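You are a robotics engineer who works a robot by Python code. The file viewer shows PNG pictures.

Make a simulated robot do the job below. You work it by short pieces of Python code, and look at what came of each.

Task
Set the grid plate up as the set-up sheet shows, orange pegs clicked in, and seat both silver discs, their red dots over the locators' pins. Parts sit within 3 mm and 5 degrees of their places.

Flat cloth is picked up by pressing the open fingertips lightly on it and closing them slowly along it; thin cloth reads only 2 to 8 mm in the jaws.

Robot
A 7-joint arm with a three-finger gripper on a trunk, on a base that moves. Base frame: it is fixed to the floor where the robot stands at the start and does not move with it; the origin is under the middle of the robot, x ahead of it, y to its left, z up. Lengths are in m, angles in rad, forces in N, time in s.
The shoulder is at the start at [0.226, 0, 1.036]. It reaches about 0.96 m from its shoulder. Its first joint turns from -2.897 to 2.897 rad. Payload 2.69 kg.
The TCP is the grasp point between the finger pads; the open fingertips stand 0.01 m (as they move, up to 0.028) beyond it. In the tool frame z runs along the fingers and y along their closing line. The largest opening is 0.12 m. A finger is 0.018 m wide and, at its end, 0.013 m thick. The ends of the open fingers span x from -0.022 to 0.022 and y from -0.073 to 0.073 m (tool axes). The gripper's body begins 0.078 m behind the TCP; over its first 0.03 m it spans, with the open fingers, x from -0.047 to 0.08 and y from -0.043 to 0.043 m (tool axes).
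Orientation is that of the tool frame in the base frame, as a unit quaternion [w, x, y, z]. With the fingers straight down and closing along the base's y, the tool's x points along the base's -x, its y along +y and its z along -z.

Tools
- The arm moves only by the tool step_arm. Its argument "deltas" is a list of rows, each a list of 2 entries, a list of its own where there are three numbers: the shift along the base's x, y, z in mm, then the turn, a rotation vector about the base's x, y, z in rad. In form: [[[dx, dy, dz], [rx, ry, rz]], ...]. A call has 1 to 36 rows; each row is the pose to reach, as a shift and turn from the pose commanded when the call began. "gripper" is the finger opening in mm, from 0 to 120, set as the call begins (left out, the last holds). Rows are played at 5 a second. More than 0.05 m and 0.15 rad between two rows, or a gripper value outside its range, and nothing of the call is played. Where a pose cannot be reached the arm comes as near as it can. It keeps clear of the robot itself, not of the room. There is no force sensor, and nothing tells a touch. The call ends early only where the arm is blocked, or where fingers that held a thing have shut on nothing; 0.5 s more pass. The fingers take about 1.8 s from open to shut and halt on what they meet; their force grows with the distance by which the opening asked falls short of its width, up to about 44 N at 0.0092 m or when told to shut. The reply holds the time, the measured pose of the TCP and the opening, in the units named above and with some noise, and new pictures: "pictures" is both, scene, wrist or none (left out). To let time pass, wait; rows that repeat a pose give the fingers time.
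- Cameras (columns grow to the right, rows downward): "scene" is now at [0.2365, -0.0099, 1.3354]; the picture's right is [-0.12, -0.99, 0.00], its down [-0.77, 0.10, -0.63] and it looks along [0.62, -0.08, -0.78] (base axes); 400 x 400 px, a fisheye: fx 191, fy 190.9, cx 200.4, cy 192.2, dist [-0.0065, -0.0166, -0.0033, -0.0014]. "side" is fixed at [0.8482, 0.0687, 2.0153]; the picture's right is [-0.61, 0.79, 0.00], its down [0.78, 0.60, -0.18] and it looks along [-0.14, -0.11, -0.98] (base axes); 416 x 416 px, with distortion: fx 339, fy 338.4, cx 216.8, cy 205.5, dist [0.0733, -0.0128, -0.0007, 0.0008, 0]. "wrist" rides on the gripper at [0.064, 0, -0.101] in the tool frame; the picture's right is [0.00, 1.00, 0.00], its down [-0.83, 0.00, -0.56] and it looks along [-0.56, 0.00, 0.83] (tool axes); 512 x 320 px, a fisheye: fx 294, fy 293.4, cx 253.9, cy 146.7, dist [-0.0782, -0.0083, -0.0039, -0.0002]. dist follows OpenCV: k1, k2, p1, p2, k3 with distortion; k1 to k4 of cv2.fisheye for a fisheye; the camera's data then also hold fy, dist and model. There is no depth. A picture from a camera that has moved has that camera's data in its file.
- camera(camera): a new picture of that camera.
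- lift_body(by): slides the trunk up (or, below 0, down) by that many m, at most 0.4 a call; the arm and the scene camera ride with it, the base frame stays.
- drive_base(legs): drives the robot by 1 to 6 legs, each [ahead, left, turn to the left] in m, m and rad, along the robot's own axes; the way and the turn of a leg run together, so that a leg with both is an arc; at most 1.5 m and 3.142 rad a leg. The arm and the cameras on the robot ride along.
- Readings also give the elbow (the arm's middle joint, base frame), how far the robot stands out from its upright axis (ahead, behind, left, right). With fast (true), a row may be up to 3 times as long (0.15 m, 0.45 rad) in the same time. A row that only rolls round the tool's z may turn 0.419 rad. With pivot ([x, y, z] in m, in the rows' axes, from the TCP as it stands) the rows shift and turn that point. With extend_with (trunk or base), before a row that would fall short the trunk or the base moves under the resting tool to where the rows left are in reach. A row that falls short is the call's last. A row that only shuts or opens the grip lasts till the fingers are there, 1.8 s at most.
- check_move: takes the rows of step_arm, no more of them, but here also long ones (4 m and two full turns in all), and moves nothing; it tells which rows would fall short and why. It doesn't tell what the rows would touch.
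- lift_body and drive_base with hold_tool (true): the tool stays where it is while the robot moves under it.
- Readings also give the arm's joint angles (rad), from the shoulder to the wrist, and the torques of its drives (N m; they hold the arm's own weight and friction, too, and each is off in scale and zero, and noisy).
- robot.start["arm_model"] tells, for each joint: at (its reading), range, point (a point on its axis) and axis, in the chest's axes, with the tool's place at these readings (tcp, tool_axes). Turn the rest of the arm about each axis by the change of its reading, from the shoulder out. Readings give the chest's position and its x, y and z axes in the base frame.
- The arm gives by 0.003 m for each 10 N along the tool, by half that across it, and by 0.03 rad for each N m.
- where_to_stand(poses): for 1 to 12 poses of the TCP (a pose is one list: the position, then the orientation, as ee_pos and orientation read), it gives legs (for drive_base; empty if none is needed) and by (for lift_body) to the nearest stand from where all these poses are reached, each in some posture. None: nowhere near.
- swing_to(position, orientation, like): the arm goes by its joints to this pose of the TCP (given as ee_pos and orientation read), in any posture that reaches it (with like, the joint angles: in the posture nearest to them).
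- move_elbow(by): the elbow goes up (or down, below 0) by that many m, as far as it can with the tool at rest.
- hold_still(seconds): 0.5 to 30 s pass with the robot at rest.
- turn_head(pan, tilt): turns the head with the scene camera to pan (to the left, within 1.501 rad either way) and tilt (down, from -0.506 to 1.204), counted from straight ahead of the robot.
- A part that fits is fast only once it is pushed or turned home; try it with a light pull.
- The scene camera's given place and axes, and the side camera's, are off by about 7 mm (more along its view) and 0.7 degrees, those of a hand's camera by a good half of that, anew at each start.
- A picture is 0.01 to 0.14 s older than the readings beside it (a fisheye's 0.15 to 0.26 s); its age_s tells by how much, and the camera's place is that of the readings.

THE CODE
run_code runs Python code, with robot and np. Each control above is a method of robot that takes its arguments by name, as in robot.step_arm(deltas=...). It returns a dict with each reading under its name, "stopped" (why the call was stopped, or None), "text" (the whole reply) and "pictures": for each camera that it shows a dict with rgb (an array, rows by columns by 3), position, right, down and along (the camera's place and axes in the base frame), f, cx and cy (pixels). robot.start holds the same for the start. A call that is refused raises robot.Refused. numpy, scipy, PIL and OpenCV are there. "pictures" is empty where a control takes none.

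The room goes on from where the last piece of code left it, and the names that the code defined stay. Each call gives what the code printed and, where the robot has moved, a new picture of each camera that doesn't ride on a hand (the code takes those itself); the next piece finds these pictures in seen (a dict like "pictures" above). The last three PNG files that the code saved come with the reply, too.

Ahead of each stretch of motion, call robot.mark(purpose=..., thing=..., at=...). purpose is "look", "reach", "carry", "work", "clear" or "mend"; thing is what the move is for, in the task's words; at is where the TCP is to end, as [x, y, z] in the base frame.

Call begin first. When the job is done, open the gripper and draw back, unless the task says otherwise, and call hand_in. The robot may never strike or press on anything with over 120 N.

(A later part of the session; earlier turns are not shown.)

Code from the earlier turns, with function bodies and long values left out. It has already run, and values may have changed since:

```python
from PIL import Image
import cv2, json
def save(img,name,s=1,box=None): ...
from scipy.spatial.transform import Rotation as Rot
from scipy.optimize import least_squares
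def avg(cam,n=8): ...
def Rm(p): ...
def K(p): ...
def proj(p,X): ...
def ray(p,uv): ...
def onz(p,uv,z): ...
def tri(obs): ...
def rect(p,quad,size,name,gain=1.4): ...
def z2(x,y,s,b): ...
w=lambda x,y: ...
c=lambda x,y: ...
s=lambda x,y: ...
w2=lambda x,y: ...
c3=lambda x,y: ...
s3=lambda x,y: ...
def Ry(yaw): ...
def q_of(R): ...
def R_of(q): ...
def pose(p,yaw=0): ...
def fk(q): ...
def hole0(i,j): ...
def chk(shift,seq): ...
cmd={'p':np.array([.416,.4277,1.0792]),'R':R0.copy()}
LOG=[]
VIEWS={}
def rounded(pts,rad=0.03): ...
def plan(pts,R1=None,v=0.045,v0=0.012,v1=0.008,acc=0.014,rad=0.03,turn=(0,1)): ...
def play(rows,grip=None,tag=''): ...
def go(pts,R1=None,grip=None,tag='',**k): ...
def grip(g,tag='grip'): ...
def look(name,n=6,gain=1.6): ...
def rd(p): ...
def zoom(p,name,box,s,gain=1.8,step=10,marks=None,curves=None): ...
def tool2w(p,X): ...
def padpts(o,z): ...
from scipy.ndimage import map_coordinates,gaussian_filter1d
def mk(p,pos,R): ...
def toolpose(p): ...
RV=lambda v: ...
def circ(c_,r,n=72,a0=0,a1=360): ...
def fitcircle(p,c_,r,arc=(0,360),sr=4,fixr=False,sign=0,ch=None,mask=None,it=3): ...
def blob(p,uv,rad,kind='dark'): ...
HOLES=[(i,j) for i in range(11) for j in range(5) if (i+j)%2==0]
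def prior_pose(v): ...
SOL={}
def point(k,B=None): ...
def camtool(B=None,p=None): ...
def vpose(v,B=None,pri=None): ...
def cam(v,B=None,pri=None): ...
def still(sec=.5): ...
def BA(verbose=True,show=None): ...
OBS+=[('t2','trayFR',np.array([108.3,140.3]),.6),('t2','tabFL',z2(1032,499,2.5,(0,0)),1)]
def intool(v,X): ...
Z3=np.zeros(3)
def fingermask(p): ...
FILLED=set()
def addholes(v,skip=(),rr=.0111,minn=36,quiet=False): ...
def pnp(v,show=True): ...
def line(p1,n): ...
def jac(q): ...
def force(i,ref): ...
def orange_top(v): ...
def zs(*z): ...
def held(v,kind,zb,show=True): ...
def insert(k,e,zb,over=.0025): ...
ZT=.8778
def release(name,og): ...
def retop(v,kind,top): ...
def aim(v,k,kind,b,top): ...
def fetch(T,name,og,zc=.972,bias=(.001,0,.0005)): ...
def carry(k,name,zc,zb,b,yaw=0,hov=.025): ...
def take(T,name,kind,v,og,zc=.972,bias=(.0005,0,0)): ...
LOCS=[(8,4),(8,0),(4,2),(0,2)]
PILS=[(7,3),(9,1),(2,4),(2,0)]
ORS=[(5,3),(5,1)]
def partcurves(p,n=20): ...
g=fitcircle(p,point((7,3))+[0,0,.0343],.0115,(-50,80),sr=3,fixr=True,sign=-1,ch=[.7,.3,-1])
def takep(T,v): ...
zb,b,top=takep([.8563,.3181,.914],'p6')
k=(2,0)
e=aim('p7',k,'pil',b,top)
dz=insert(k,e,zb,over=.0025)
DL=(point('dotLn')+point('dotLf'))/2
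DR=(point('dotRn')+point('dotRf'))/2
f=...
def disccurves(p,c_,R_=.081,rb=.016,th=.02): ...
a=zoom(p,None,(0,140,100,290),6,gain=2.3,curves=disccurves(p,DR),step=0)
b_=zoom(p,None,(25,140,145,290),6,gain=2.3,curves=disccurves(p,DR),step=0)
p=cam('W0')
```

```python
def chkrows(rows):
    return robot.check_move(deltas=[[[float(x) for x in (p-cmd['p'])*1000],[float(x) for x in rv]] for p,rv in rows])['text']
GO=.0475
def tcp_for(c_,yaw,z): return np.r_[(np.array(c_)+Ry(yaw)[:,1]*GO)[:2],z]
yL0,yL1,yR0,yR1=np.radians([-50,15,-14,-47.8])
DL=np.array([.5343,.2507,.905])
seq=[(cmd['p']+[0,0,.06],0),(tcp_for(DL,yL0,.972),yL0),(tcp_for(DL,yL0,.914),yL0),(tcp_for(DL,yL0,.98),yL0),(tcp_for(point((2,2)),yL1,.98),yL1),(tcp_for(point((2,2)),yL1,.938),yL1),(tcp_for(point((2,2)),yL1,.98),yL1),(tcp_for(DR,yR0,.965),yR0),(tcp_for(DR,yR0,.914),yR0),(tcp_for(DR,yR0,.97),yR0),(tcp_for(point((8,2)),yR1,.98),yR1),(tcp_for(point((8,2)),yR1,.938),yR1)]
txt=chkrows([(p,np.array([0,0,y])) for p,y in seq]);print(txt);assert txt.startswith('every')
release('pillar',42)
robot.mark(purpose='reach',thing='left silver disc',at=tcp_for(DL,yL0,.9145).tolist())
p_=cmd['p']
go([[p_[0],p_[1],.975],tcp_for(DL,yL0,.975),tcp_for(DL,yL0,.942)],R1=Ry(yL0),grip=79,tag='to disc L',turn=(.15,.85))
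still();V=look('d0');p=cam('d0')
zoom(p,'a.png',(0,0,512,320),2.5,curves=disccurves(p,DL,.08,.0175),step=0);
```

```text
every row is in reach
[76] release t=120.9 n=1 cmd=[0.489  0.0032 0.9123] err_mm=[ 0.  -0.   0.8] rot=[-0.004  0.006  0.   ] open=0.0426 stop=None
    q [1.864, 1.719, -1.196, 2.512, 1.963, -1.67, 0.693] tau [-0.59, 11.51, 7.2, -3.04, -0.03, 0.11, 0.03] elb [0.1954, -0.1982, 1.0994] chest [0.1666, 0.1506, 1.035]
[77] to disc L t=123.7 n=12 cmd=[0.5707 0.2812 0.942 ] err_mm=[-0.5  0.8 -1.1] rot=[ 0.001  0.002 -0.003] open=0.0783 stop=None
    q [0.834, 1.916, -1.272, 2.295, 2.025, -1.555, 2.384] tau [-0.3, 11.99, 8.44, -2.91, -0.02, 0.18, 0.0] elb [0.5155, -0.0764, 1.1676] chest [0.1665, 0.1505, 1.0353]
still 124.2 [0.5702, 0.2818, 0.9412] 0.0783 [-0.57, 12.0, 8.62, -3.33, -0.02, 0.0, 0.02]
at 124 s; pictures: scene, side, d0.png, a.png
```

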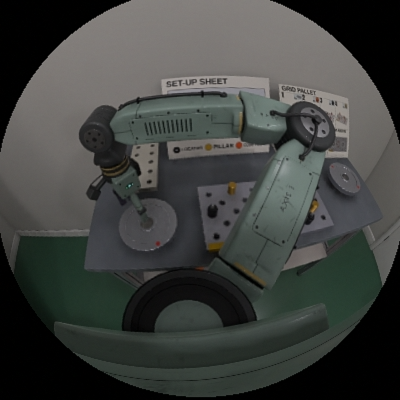

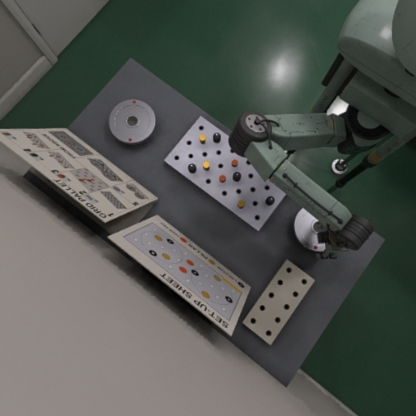

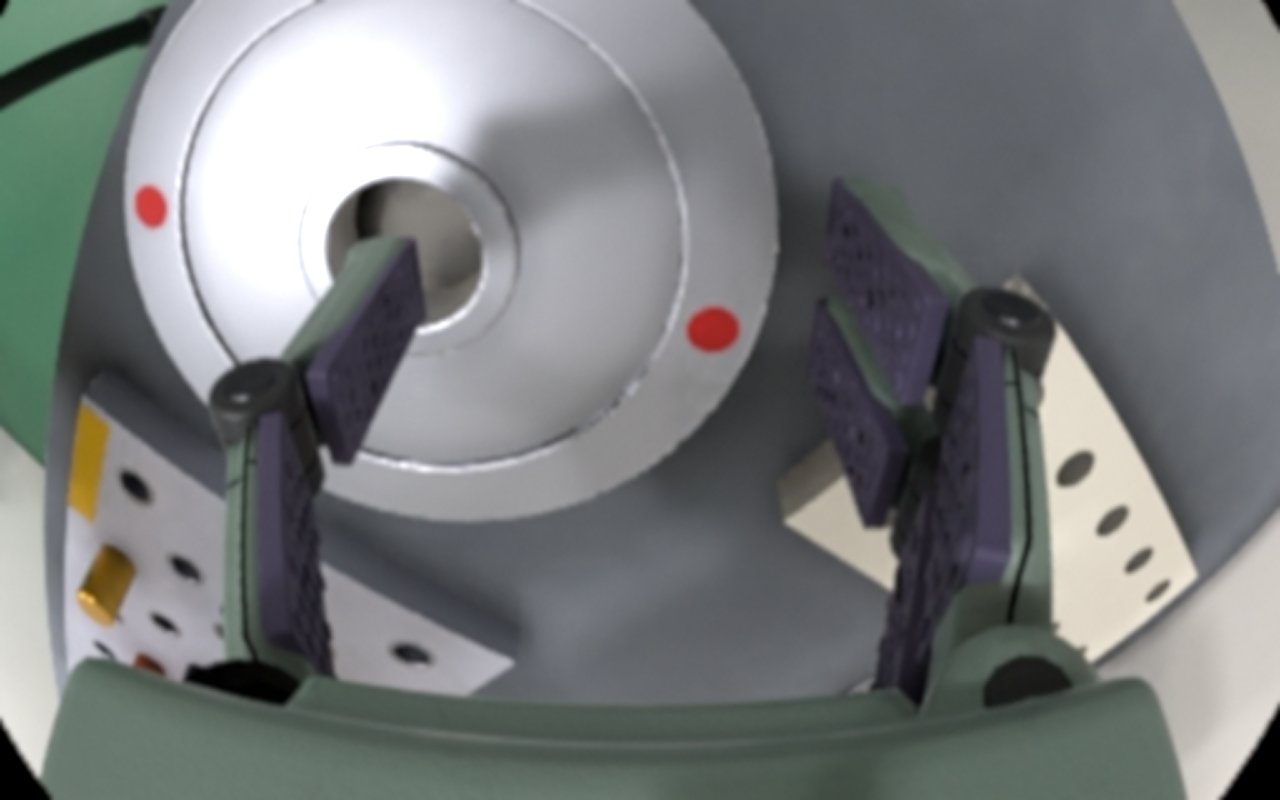

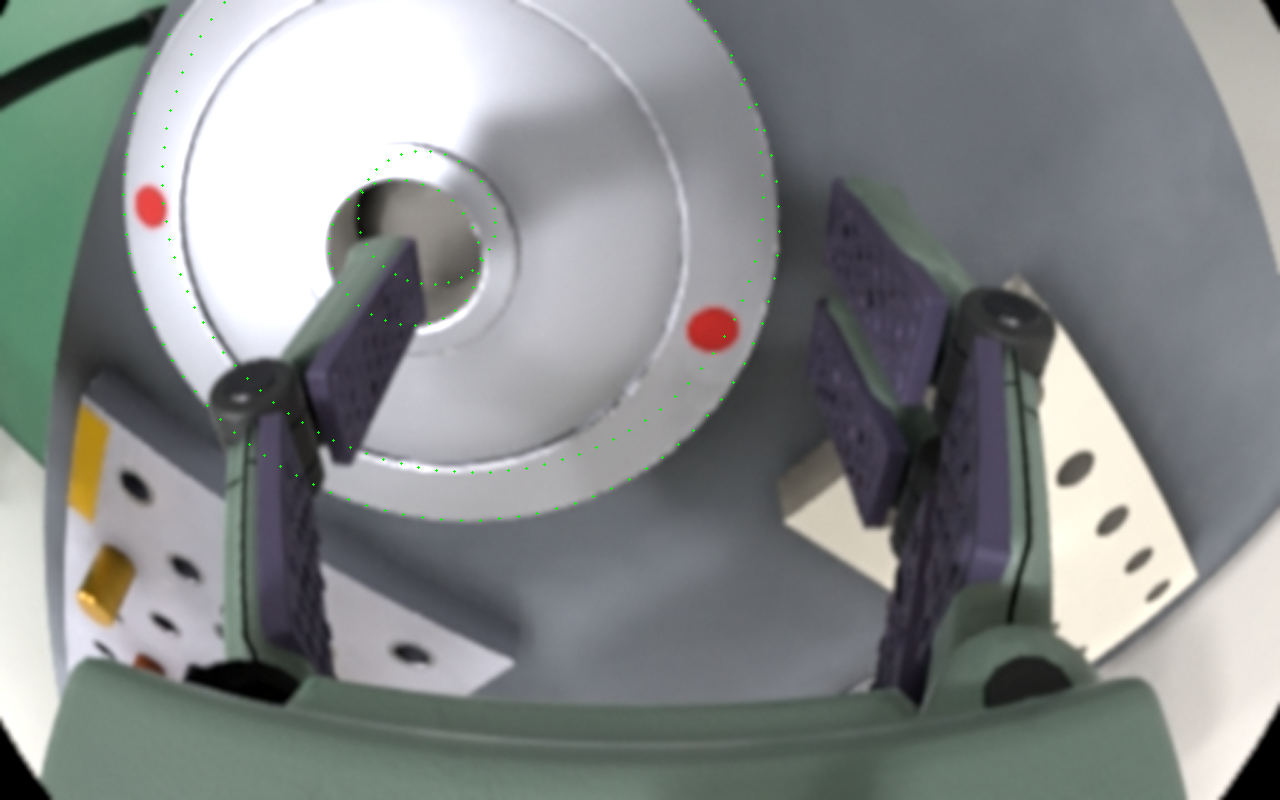

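```python
def edges(p,X,Xt,cen,sr,sign,mask):
    im=p['rgb'].astype(np.float32).mean(2);uv=proj(p,X);tg=proj(p,Xt)-uv;nn=np.c_[tg[:,1],-tg[:,0]];nn/=np.linalg.norm(nn,axis=1)[:,None];nn*=np.sign(np.sum(nn*(uv-proj(p,cen)),1))[:,None]
    d=np.arange(-sr,sr+.01,.1);Q=uv[:,None]+nn[:,None]*d[None,:,None];smp=lambda Q:map_coordinates(im,[Q[...,1],Q[...,0]],order=1,mode='nearest')
    g=smp(Q+nn[:,None]*.75)-smp(Q-nn[:,None]*.75);g=np.abs(g) if sign==0 else sign*g;g=gaussian_filter1d(g,4,axis=1,mode='nearest');i=g.argmax(1);E=Q[np.arange(len(i)),i]
    ok=(i>0)&(i<len(d)-1)&(g.max(1)>4)&(E[:,0]>3)&(E[:,1]>3)&(E[:,0]<508)&(E[:,1]<262);ok&=~mask[E[:,1].round().astype(int).clip(0,319),E[:,0].round().astype(int).clip(0,511)]
    return E[ok]
FM=np.zeros((320,512),np.uint8)
cv2.fillPoly(FM,[np.int32([[132,90],[186,88],[190,130],[160,192],[148,200],[150,275],[82,275],[78,145],[110,135]]),np.int32([[308,62],[365,62],[430,120],[430,280],[325,280],[303,150]])],1);FM=FM>0
def discpose(v,c0,a0,R_init=None,name='disc.png',Rr=.08,rb=.0175):
    ct=camtool(p=VIEWS[v]);c_=np.array(c0,float);R=RV([0,0,a0]) if R_init is None else R_init.copy()
    for sr in(6,3,2):
        ring=lambda r_,n,o=0:c_+circ([0,0,0],r_,n,o,360+o)@R.T
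        E1=edges(ct,ring(Rr,240),ring(Rr,240,.3),c_,sr,0,FM);E2=edges(ct,ring(rb,60),ring(rb,60,.3),c_,min(sr,4),1,FM)
        D=np.array([blob(ct,u,15,'red') for u in proj(ct,[c_+R[:,0]*.07,c_-R[:,0]*.07])])
        def f(x):
            cc=c_+x[:3]/1e3;RR=RV(x[3:6]/1e3)@R;out=[]
            for E,r_ in((E1,Rr),(E2,rb+x[6]/1e3)):
                ry=ray(ct,E);W=ct['position']+ry*(((cc-ct['position'])@RR[:,2])/(ry@RR[:,2]))[:,None];d=W-cc;n=np.linalg.norm(d,axis=1)
                out.append(np.sign(n-r_)*np.linalg.norm(proj(ct,cc+d*(r_/n)[:,None])-E,axis=1))
            out.append(np.tile((proj(ct,[cc+RR[:,0]*.07,cc-RR[:,0]*.07])-D).ravel(),8));return np.concatenate(out)
        so=least_squares(f,np.zeros(7),loss='cauchy',f_scale=1. if sr>3 else .3,diff_step=None);rs=f(so.x);c_=c_+so.x[:3]/1e3;R=RV(so.x[3:6]/1e3)@R
    print(v,'disc in tool',np.round(c_*1e3,1),'normal',R[:2,2],'dot angle',round(np.degrees(np.arctan2(R[1,0],R[0,0])),2),'n',len(E1),len(E2),'med',round(np.median(abs(rs)),2),'dots res',np.round(rs[-4:],2),'rb',round(so.x[6],2))
    if name: zoom(ct,name,(0,0,512,320),2.5,gain=1.5,curves=[proj(ct,ring(Rr,120)),proj(ct,ring(rb,30))],marks=proj(ct,[c_+R[:,0]*.07,c_-R[:,0]*.07]),step=0)
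    return c_,R
dc,dR=discpose('d0',[0,-.0475,.036],np.radians(105),name=None);t,R=vpose('d0');print(t+R@dc,(R@dR)[:,2])
assert abs(dc[0])<.002 and abs(dc[1]+GO)<.002
T=cmd['p']+cmd['R']@[dc[0],dc[1]+GO,dc[2]-.0092];print(T)
go([T],tag='down disc L',v=.012,v1=.005)
grip(0);look('d1');dc,dR=discpose('d1',[0,-.0475,.0092],0,dR);t,R=vpose('d1');print(t+R@dc,(R@dR)[:,2])
```

```text
d0 disc in tool [ -1.  -47.3  36.5] normal [-0.003   0.0036] dot angle 104.83 n 134 24 med 0.11 dots res [ 0.1  -0.07  0.1  -0.12] rb 0.78
[0.5344 0.2502 0.9049] [ 0.0034  0.0023 -1.    ]
[0.5715 0.2805 0.9147]
[79] down disc L t=125.3 n=3 cmd=[0.5715 0.2805 0.9147] err_mm=[0.4 0.1 1.2] rot=[ 0.003  0.001 -0.003] open=0.0783 stop=None
    q [0.829, 1.888, -1.333, 2.323, 1.963, -1.518, 2.396] tau [-0.25, 12.5, 8.26, -2.31, -0.07, 0.18, -0.02] elb [0.5214, -0.0784, 1.1568] chest [0.1665, 0.1506, 1.0353]
[80] grip t=126.2 n=1 cmd=[0.5715 0.2805 0.9147] err_mm=[ 0.6 -0.   0.9] rot=[ 0.004  0.    -0.001] open=0.0639 stop=None
    q [0.831, 1.887, -1.333, 2.325, 1.962, -1.518, 2.396] tau [-0.38, 12.58, 8.63, -2.61, -0.04, 0.11, 0.07] elb [0.5225, -0.0796, 1.155] chest [0.1665, 0.1506, 1.0353]
d1 disc in tool [ -0.2 -47.7  10.4] normal [-0.0022 -0.0036] dot angle 105.01 n 136 1 med 0.11 dots res [ 0.19  0.04  0.13 -0.03] rb 1.13
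[0.5357 0.2498 0.9047] [-0.0016 -0.     -1.    ]
at 126 s; pictures: scene, side, d1.png, disc.png
```

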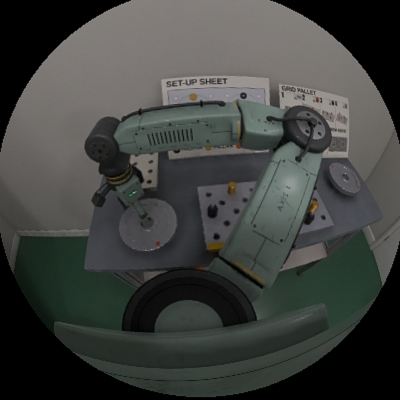

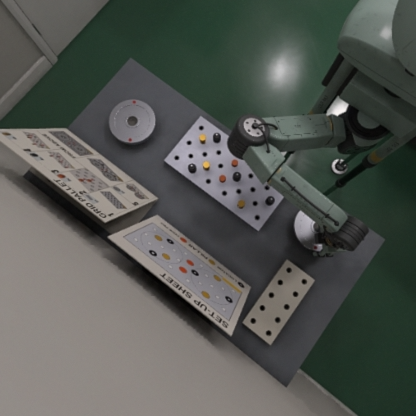

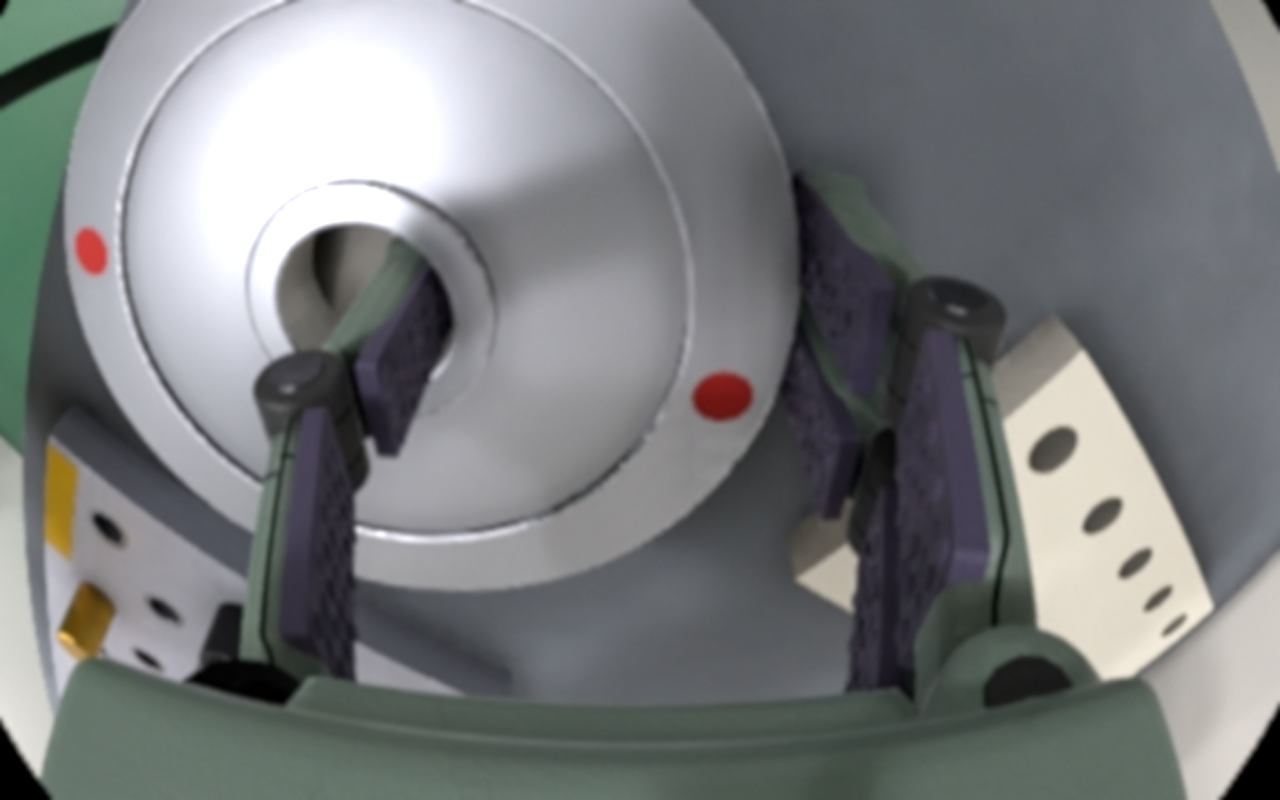

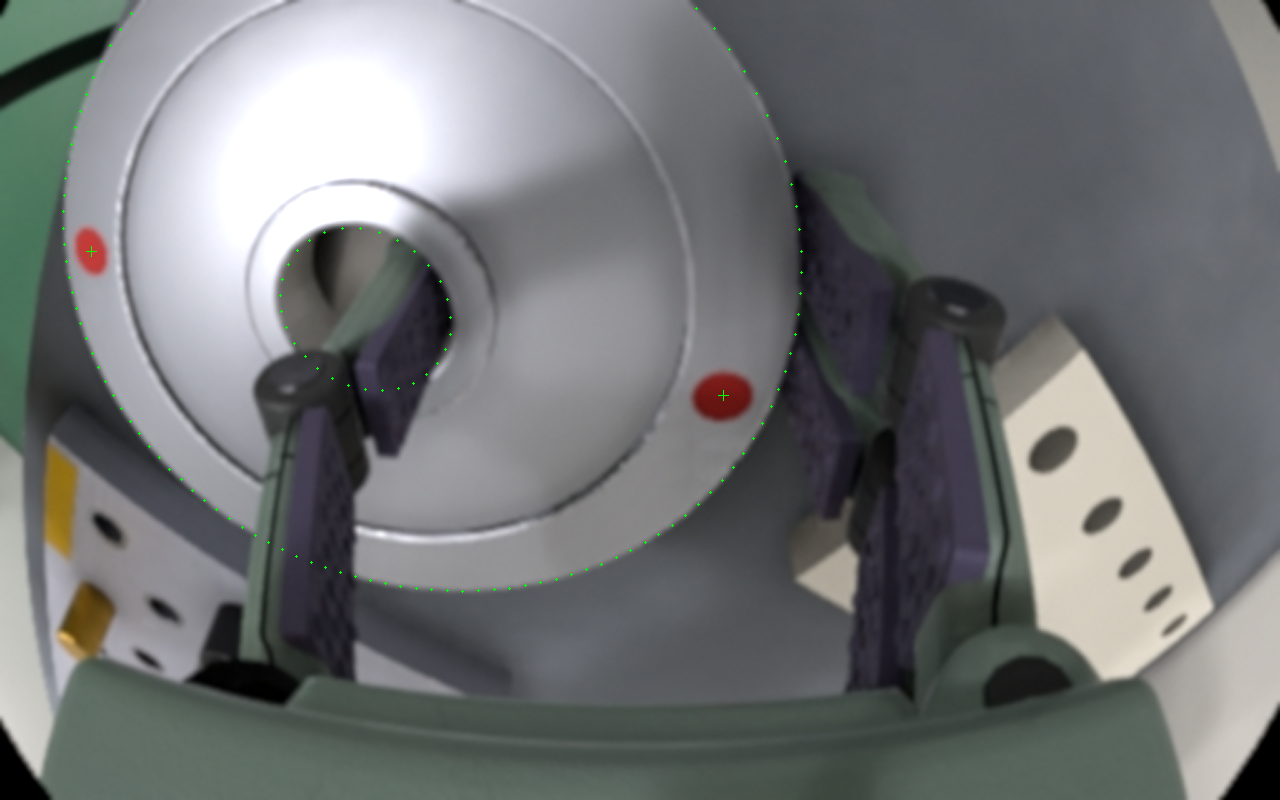

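```python
ref=[len(LOG)-2,len(LOG)-3,len(LOG)-4]
robot.mark(purpose='carry',thing='left silver disc',at=tcp_for(point((2,2)),yL1,.9425).tolist())
go([cmd['p']+[0,0,.06]],tag='lift disc L',v=.02,v0=.005,acc=.007)
V=look('d2');dc,dR=discpose('d2',dc,0,dR,rb=.018);t,R=vpose('d2');print(t+R@dc,(R@dR)[:,2],force([-1],ref))
```

```text
[81] lift disc L t=127.9 n=5 cmd=[0.5715 0.2805 0.9747] err_mm=[0.1 1.5 1. ] rot=[-0.001 -0.006 -0.001] open=0.0639 stop=None
    q [0.841, 1.946, -1.192, 2.251, 2.087, -1.606, 2.365] tau [-0.42, 13.24, 9.69, -4.95, 0.39, -0.28, 0.07] elb [0.5123, -0.0755, 1.1793] chest [0.1674, 0.1499, 1.0358]
d2 disc in tool [ -0.1 -47.8  10.4] normal [-0.0021  0.    ] dot angle 104.91 n 126 18 med 0.12 dots res [ 0.17 -0.03  0.17 -0.11] rb 0.57
[0.5348 0.2514 0.9649] [ 0.0071 -0.0015 -1.    ] [ 0.7  1.4 -7.4]
at 128 s; pictures: scene, side, d2.png, disc.png
```

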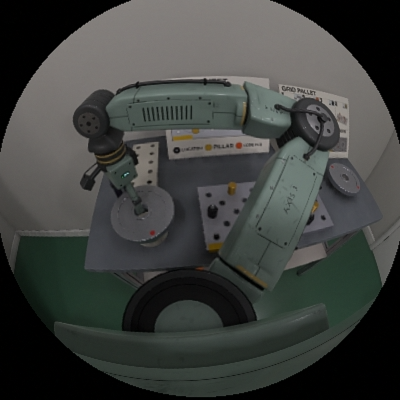

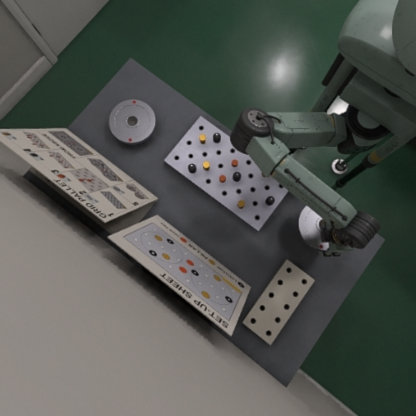

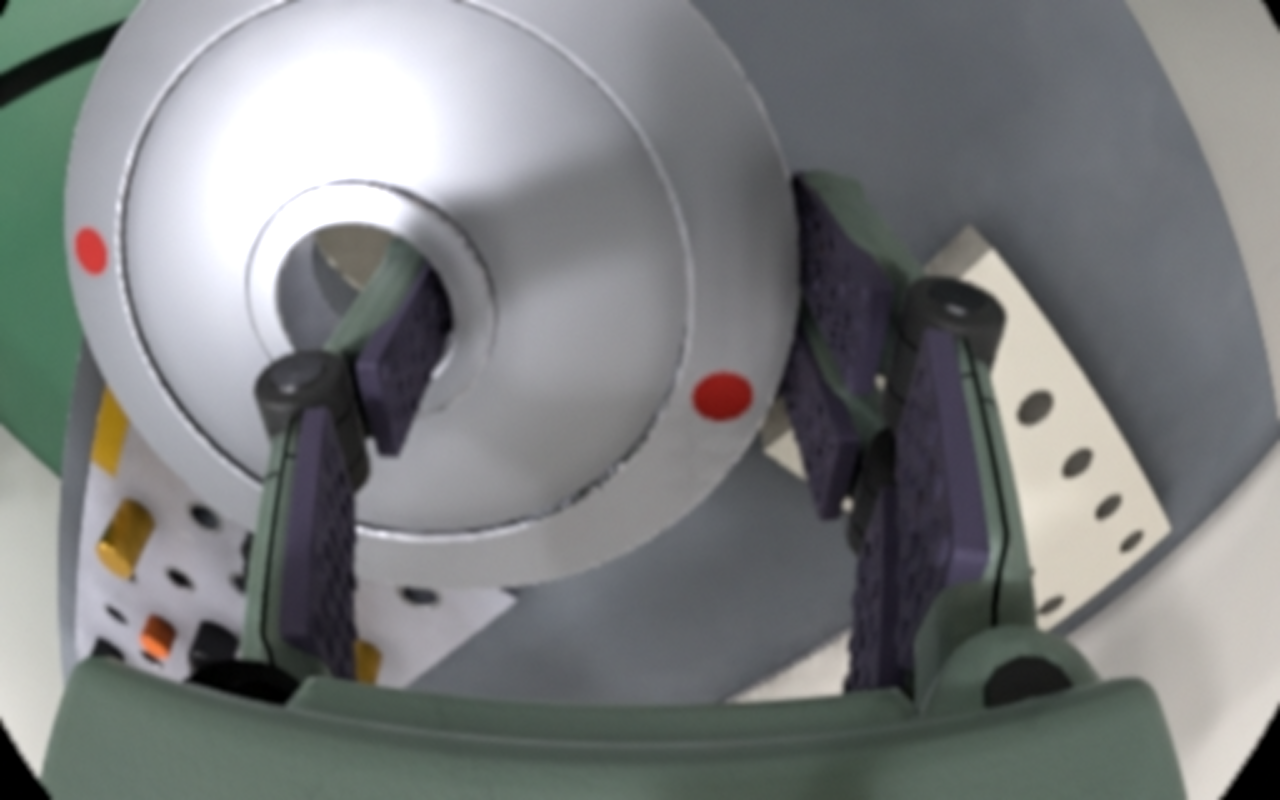

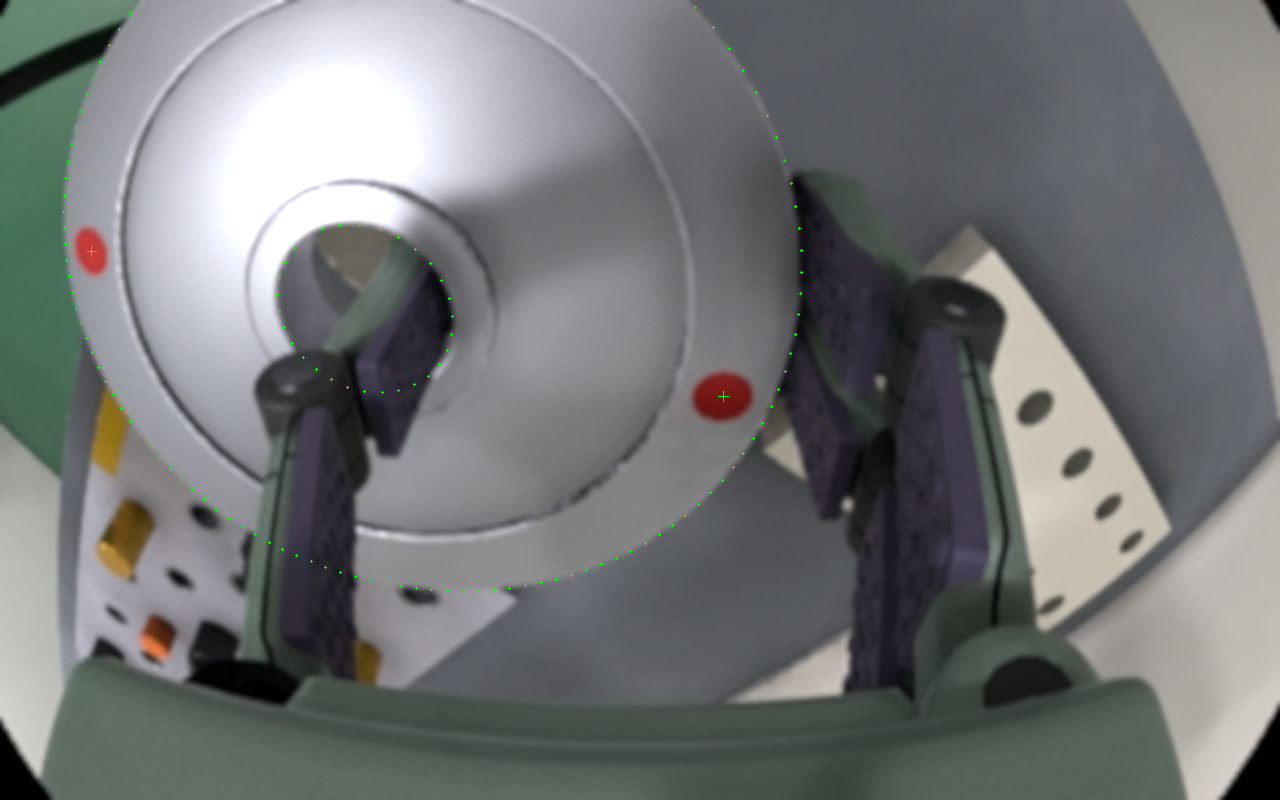

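```python
def disc_target(kc,ka,kb,dc,dR):
    d=point(ka)-point(kb);yaw=np.arctan2(d[1],d[0])-np.pi+np.arctan2(dR[1,0],dR[0,0]);R1=Ry(yaw)
    return point(kc)+[0,0,.0543]-R1@dc,R1,yaw
E,R1,yaw=disc_target((2,2),(0,2),(4,2),dc,dR);print(E,np.degrees(yaw))
go([[E[0],E[1],.975],E+[0,0,.018]],R1=R1,tag='carry disc L',v=.035,acc=.01,v0=.008,v1=.005,turn=(0,.9))
still();V=look('d3');dc,dR=discpose('d3',dc,0,dR,rb=.0185,name=None);addholes('d3')
p=cam('d3');zoom(p,'a.png',(0,0,512,320),2.5,curves=partcurves(p)+[proj(p,circ(point(k_),.008,16)) for k_ in HOLES if k_ not in FILLED],step=0);
```

```text
[0.545  0.049  0.9425] 14.892196235296248
[82] carry disc L t=130.8 n=12 cmd=[0.545  0.049  0.9605] err_mm=[1.4 0.3 1.3] rot=[ 0.006  0.013 -0.001] open=0.0639 stop=None
    q [1.602, 1.822, -1.133, 2.353, 2.073, -1.689, 0.578] tau [-0.44, 14.29, 10.84, -4.51, -0.28, -0.34, 0.08] elb [0.2891, -0.1938, 1.1392] chest [0.1674, 0.1503, 1.0342]
still 131.3 [0.5459, 0.0494, 0.9623] 0.0639 [-0.3, 13.26, 10.28, -4.73, -0.26, -0.13, -0.02]
d3 disc in tool [ -0.2 -47.8  10.4] normal [ 0.0001 -0.0012] dot angle 105.1 n 111 15 med 0.11 dots res [ 0.14 -0.05 -0.   -0.11] rb -0.5
[]
at 131 s; pictures: scene, side, d3.png, a.png
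```

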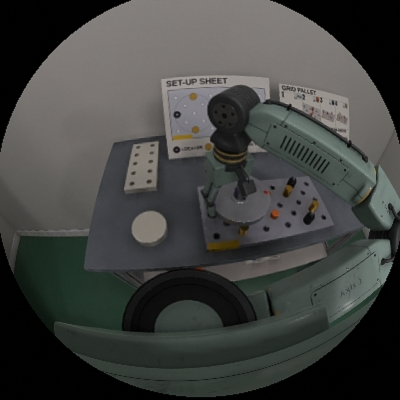

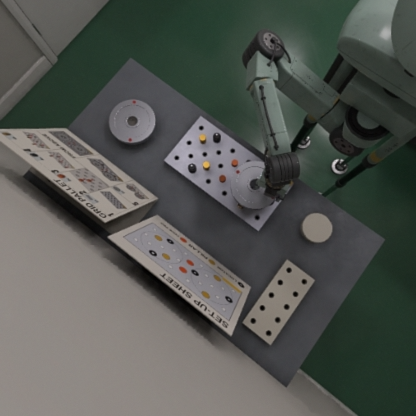

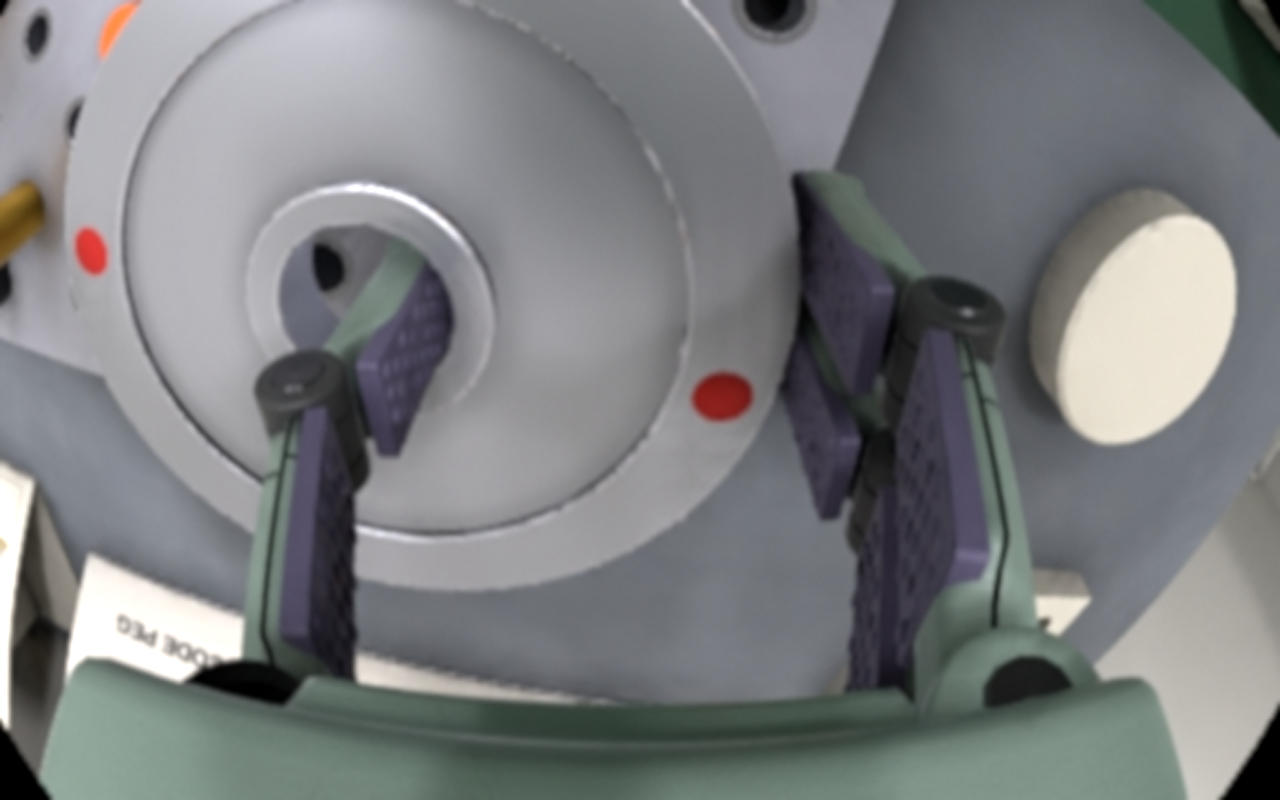

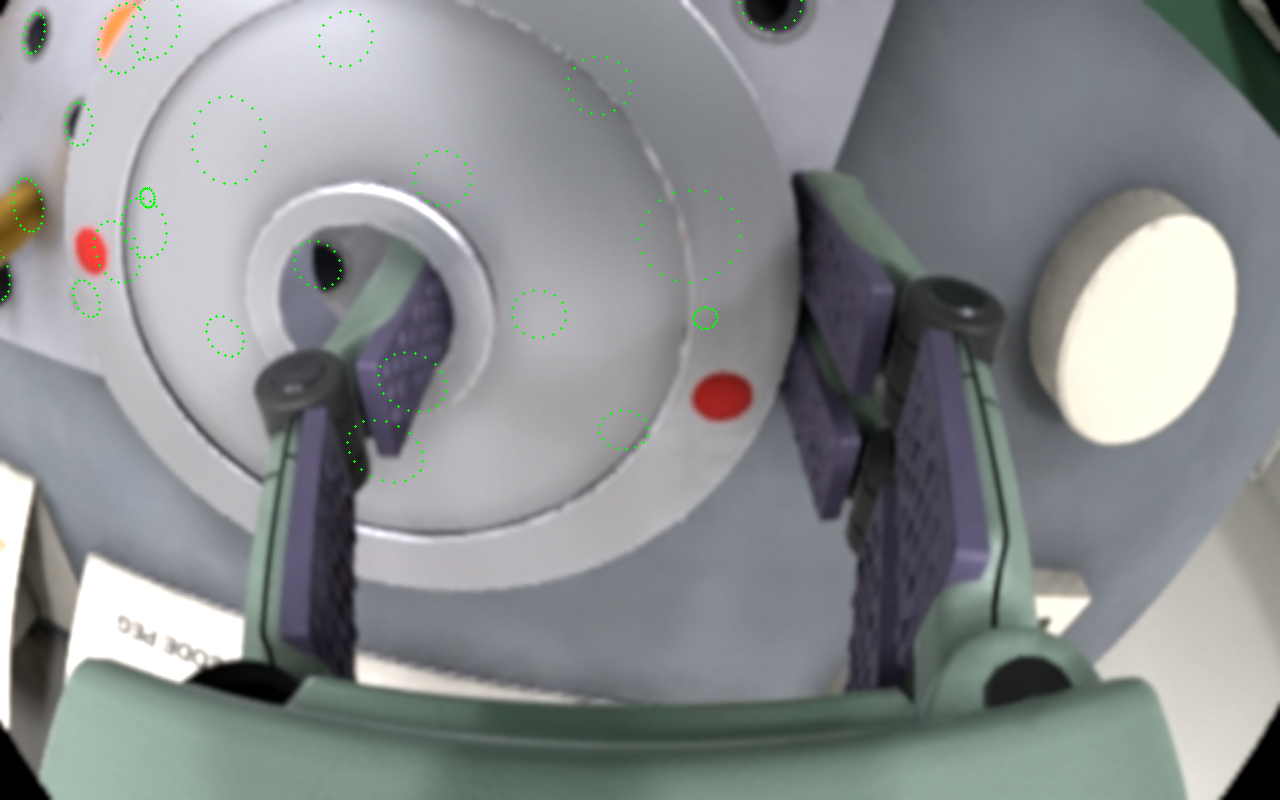

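```python
def addarc(v,k,arc=(0,360),sg=.4,sr=3):
    f=fitcircle(cam(v),point(k),.0079,arc,sr=sr,sign=1,fixr=True);print(k,f['c']-point(k),f['n'],round(f['med'],2));OBS.append((v,k,f['uv'],sg))
def pnp2(v,sp=1.,sr=2.):
    os=[o for o in OBS if o[0]==v];X=np.array([point(o[1]) for o in os]);uv=np.array([o[2] for o in os]);sg=np.array([o[3] for o in os])[:,None];pri=prior_pose(v)
    def f(x):
        B=dict(SOL);B['v'+v]=x;return np.r_[((proj(cam(v,B,pri),X)-uv)/sg).ravel(),x/[sp,sp,sp,sr,sr,sr]]
    so=least_squares(f,np.zeros(6));SOL['v'+v]=so.x;t,R=vpose(v)
    print(v,'res',np.round(proj(cam(v),X)-uv,2).tolist(),'pose',t,'-cmd',np.round((t-VIEWS[v]['cp'])*1e3,1),'rot',Rot.from_matrix(R@VIEWS[v]['cR'].T).as_rotvec(),'vs readings',np.round(so.x,1));return t,R
def discerr(t,R,kc,ka,kb):
    W=R@dR;c_=t+R@dc+W[:,2]*.02
    ea=c_+W[:,0]*.07-point(ka)-[0,0,.0343];eb=c_-W[:,0]*.07-point(kb)-[0,0,.0343]
    print('socket-pin',np.round(ea*1e3,1),np.round(eb*1e3,1),'normal',W[:2,2])
    d=point(ka)-point(kb);d/=np.linalg.norm(d);Wt=np.c_[d,np.cross([0,0,-1],d),[0,0,-1]]
    rv=Rot.from_matrix(Wt@W.T).as_rotvec();tt=point(kc)+[0,0,.0543]-RV(rv)@R@dc
    print('shift',np.round((tt-t)*1e3,1),'turn',rv);return tt-t,rv
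addarc('d3',(0,0),(-90,120));addarc('d3',(7,1),sg=.5);addarc('d3',(3,3),(20,190))
OBS+=[('d3','trayNL',z2(1091,598,2.5,(0,0)),1.2)]
t,R=pnp2('d3');sh,rv=discerr(t,R,(2,2),(0,2),(4,2))
```

```text
(0, 0) [0.0003 0.0012 0.    ] 58 0.1
(7, 1) [0.0009 0.0026 0.    ] 61 0.35
(3, 3) [0.0007 0.0013 0.    ] 72 0.11
d3 res [[-0.08, 0.27], [-0.52, -0.25], [-0.01, -0.24], [0.83, -0.96]] pose [0.5453 0.049  0.9612] -cmd [ 0.3 -0.1  0.6] rot [0.0032 0.0084 0.0022] vs readings [-0.5 -1.2 -0.  -1.2  0.5 -0.7]
socket-pin [ 0.4  0.  18.5] [ 0.2  0.1 18.2] normal [-0.0081  0.002 ]
shift [ -0.6  -0.  -18.6] turn [-0.002  -0.0081  0.0013]
at 131 s; pictures: none, as the robot has not moved
```

```python
def seat(sh,rv,over=.0025):
    ref=[len(LOG)-2,len(LOG)-1];P=cmd['p']+sh*[.85,.85,1]
    r=play([(P+[0,0,z],rv*.85) for z in(.014,.011,.008,.005,.002,-.0005,-over)],tag='seat disc');print('F',force([-1],ref))
seat(sh,rv)
still();V=look('d4');dc,dR=discpose('d4',dc,0,dR,rb=.0185,name=None)
addarc('d4',(0,0),(-110,140));t,R=pnp2('d4');discerr(t,R,(2,2),(0,2),(4,2));
```

```text
[84] seat disc t=133.1 n=7 cmd=[0.5445 0.049  0.9394] err_mm=[ 1.3 -0.7  3.6] rot=[ 0.005 -0.001 -0.002] open=0.0639 stop=None
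    q [1.609, 1.791, -1.173, 2.398, 2.009, -1.662, 0.593] tau [-0.91, 12.63, 8.05, -3.03, -0.46, 0.03, -0.05] elb [0.2872, -0.1996, 1.1299] chest [0.1673, 0.1499, 1.0372]
F [-1.3 -0.8 10.4]
still 133.6 [0.5458, 0.0483, 0.943] 0.0639 [-0.94, 13.23, 8.17, -2.72, -0.29, -0.01, -0.01]
d4 disc in tool [ -0.3 -47.8  10.5] normal [ 0.0067 -0.0016] dot angle 105.2 n 105 15 med 0.15 dots res [ 0.15 -0.07  0.05 -0.15] rb -0.56
(0, 0) [ 0.     -0.0002  0.    ] 53 0.11
d4 res [[0.02, 0.0]] pose [0.5455 0.0487 0.9424] -cmd [ 0.9 -0.3  3. ] rot [ 0.0041 -0.0002 -0.0001] vs readings [-0.   0.2  0.   0.   0.  -0. ]
socket-pin [ 1.1 -0.3 -0.3] [ 0.5 -0.2 -0.2] normal [ 0.0011 -0.0008]
shift [-1.   0.2  0.3] turn [0.0008 0.0011 0.0043]
at 134 s; pictures: scene, side, d4.png
```

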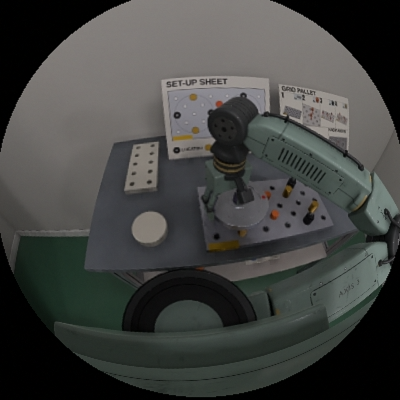

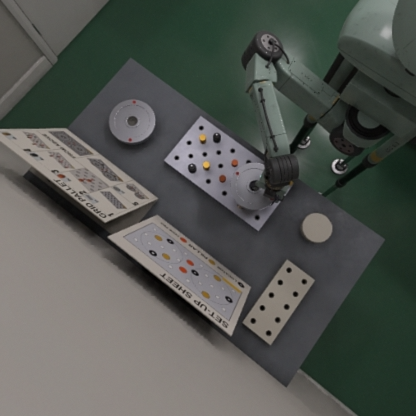

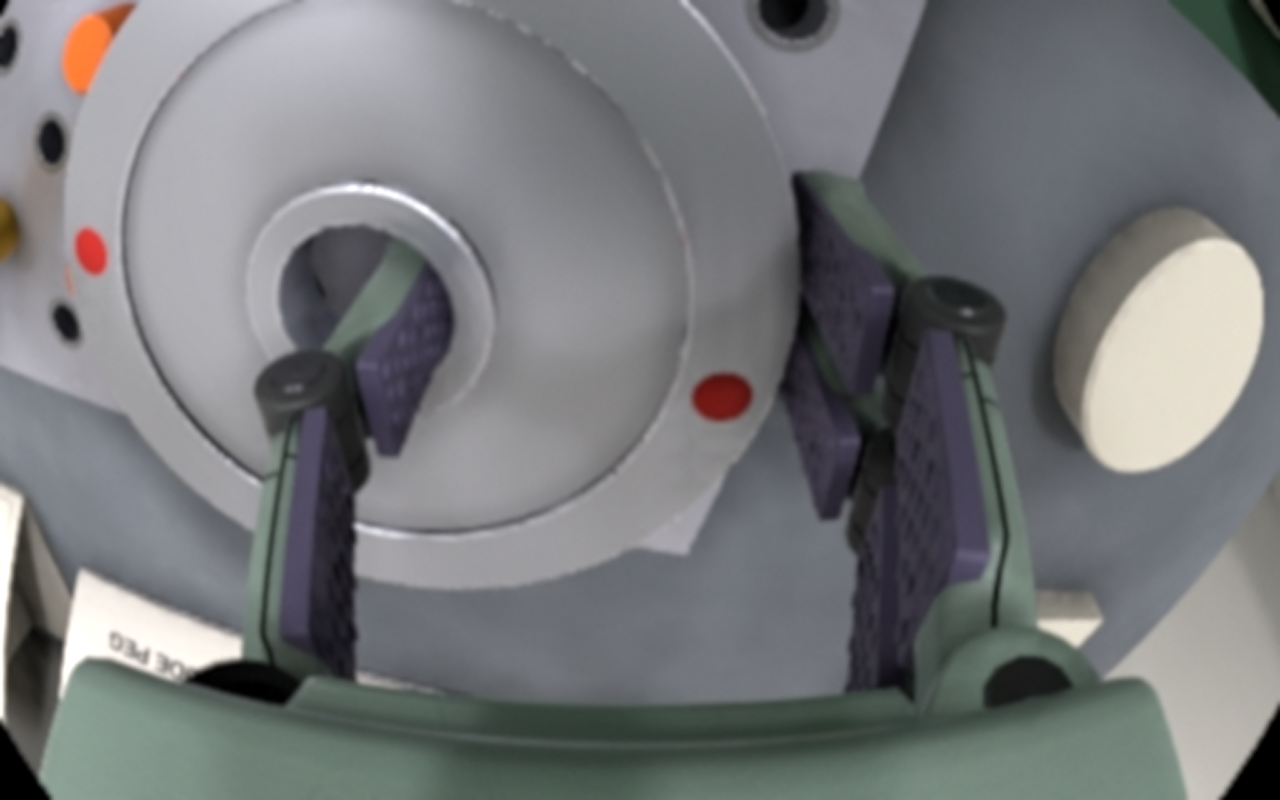

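```python
robot.mark(purpose='clear',thing='left silver disc',at=[float(cmd['p'][0]),float(cmd['p'][1]),.99]);grip(79,'release')
robot.mark(purpose='reach',thing='right silver disc',at=tcp_for(DR,yR0,.9145).tolist())
p_=cmd['p']
rows=plan([[p_[0],p_[1],.997],tcp_for(DR,yR0,.962),tcp_for(DR,yR0,.941)],R1=Ry(yR0),turn=(.12,.85),rad=.022,v0=.008)
txt=chkrows(rows);print(txt);assert txt.startswith('every')
play(rows,tag='to disc R')
still();V=look('e0')
dc,dR=discpose('e0',intool('e0',DR),np.radians(180-14-33.8),rb=.018);t,R=vpose('e0');print(t+R@dc,(R@dR)[:,2])
```

```text
[86] release t=134.4 n=1 cmd=[0.5445 0.049  0.9394] err_mm=[ 0.6 -0.9  0.8] rot=[ 0.005 -0.001 -0.002] open=0.0784 stop=None
    q [1.609, 1.787, -1.178, 2.4, 2.004, -1.66, 0.593] tau [-0.48, 12.83, 8.06, -2.71, -0.02, 0.16, 0.1] elb [0.2857, -0.2002, 1.1272] chest [0.1672, 0.1501, 1.0371]
every row is in reach
[87] to disc R t=137.9 n=15 cmd=[ 0.6331 -0.4288  0.941 ] err_mm=[-1.7  0.6  1.7] rot=[ 0.     0.    -0.002] open=0.0784 stop=None
    q [1.372, 1.763, -1.506, 0.719, 1.651, -1.758, -0.396] tau [-1.04, 25.96, 6.96, 0.79, -0.07, 0.08, 0.03] elb [0.3713, -0.1887, 1.1088] chest [0.1671, 0.1501, 1.0369]
still 138.4 [0.6324, -0.4285, 0.9407] 0.0784 [-0.9, 26.83, 6.8, 0.47, 0.05, 0.02, 0.07]
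e0 disc in tool [ -1.3 -48.   36.7] normal [-0.0012  0.0006] dot angle 132.5 n 137 29 med 0.11 dots res [ 0.15 -0.13  0.14 -0.13] rb 0.04
[ 0.6221 -0.4751  0.904 ] [ 0.0004 -0.0013 -1.    ]
at 138 s; pictures: scene, side, e0.png, disc.png
```

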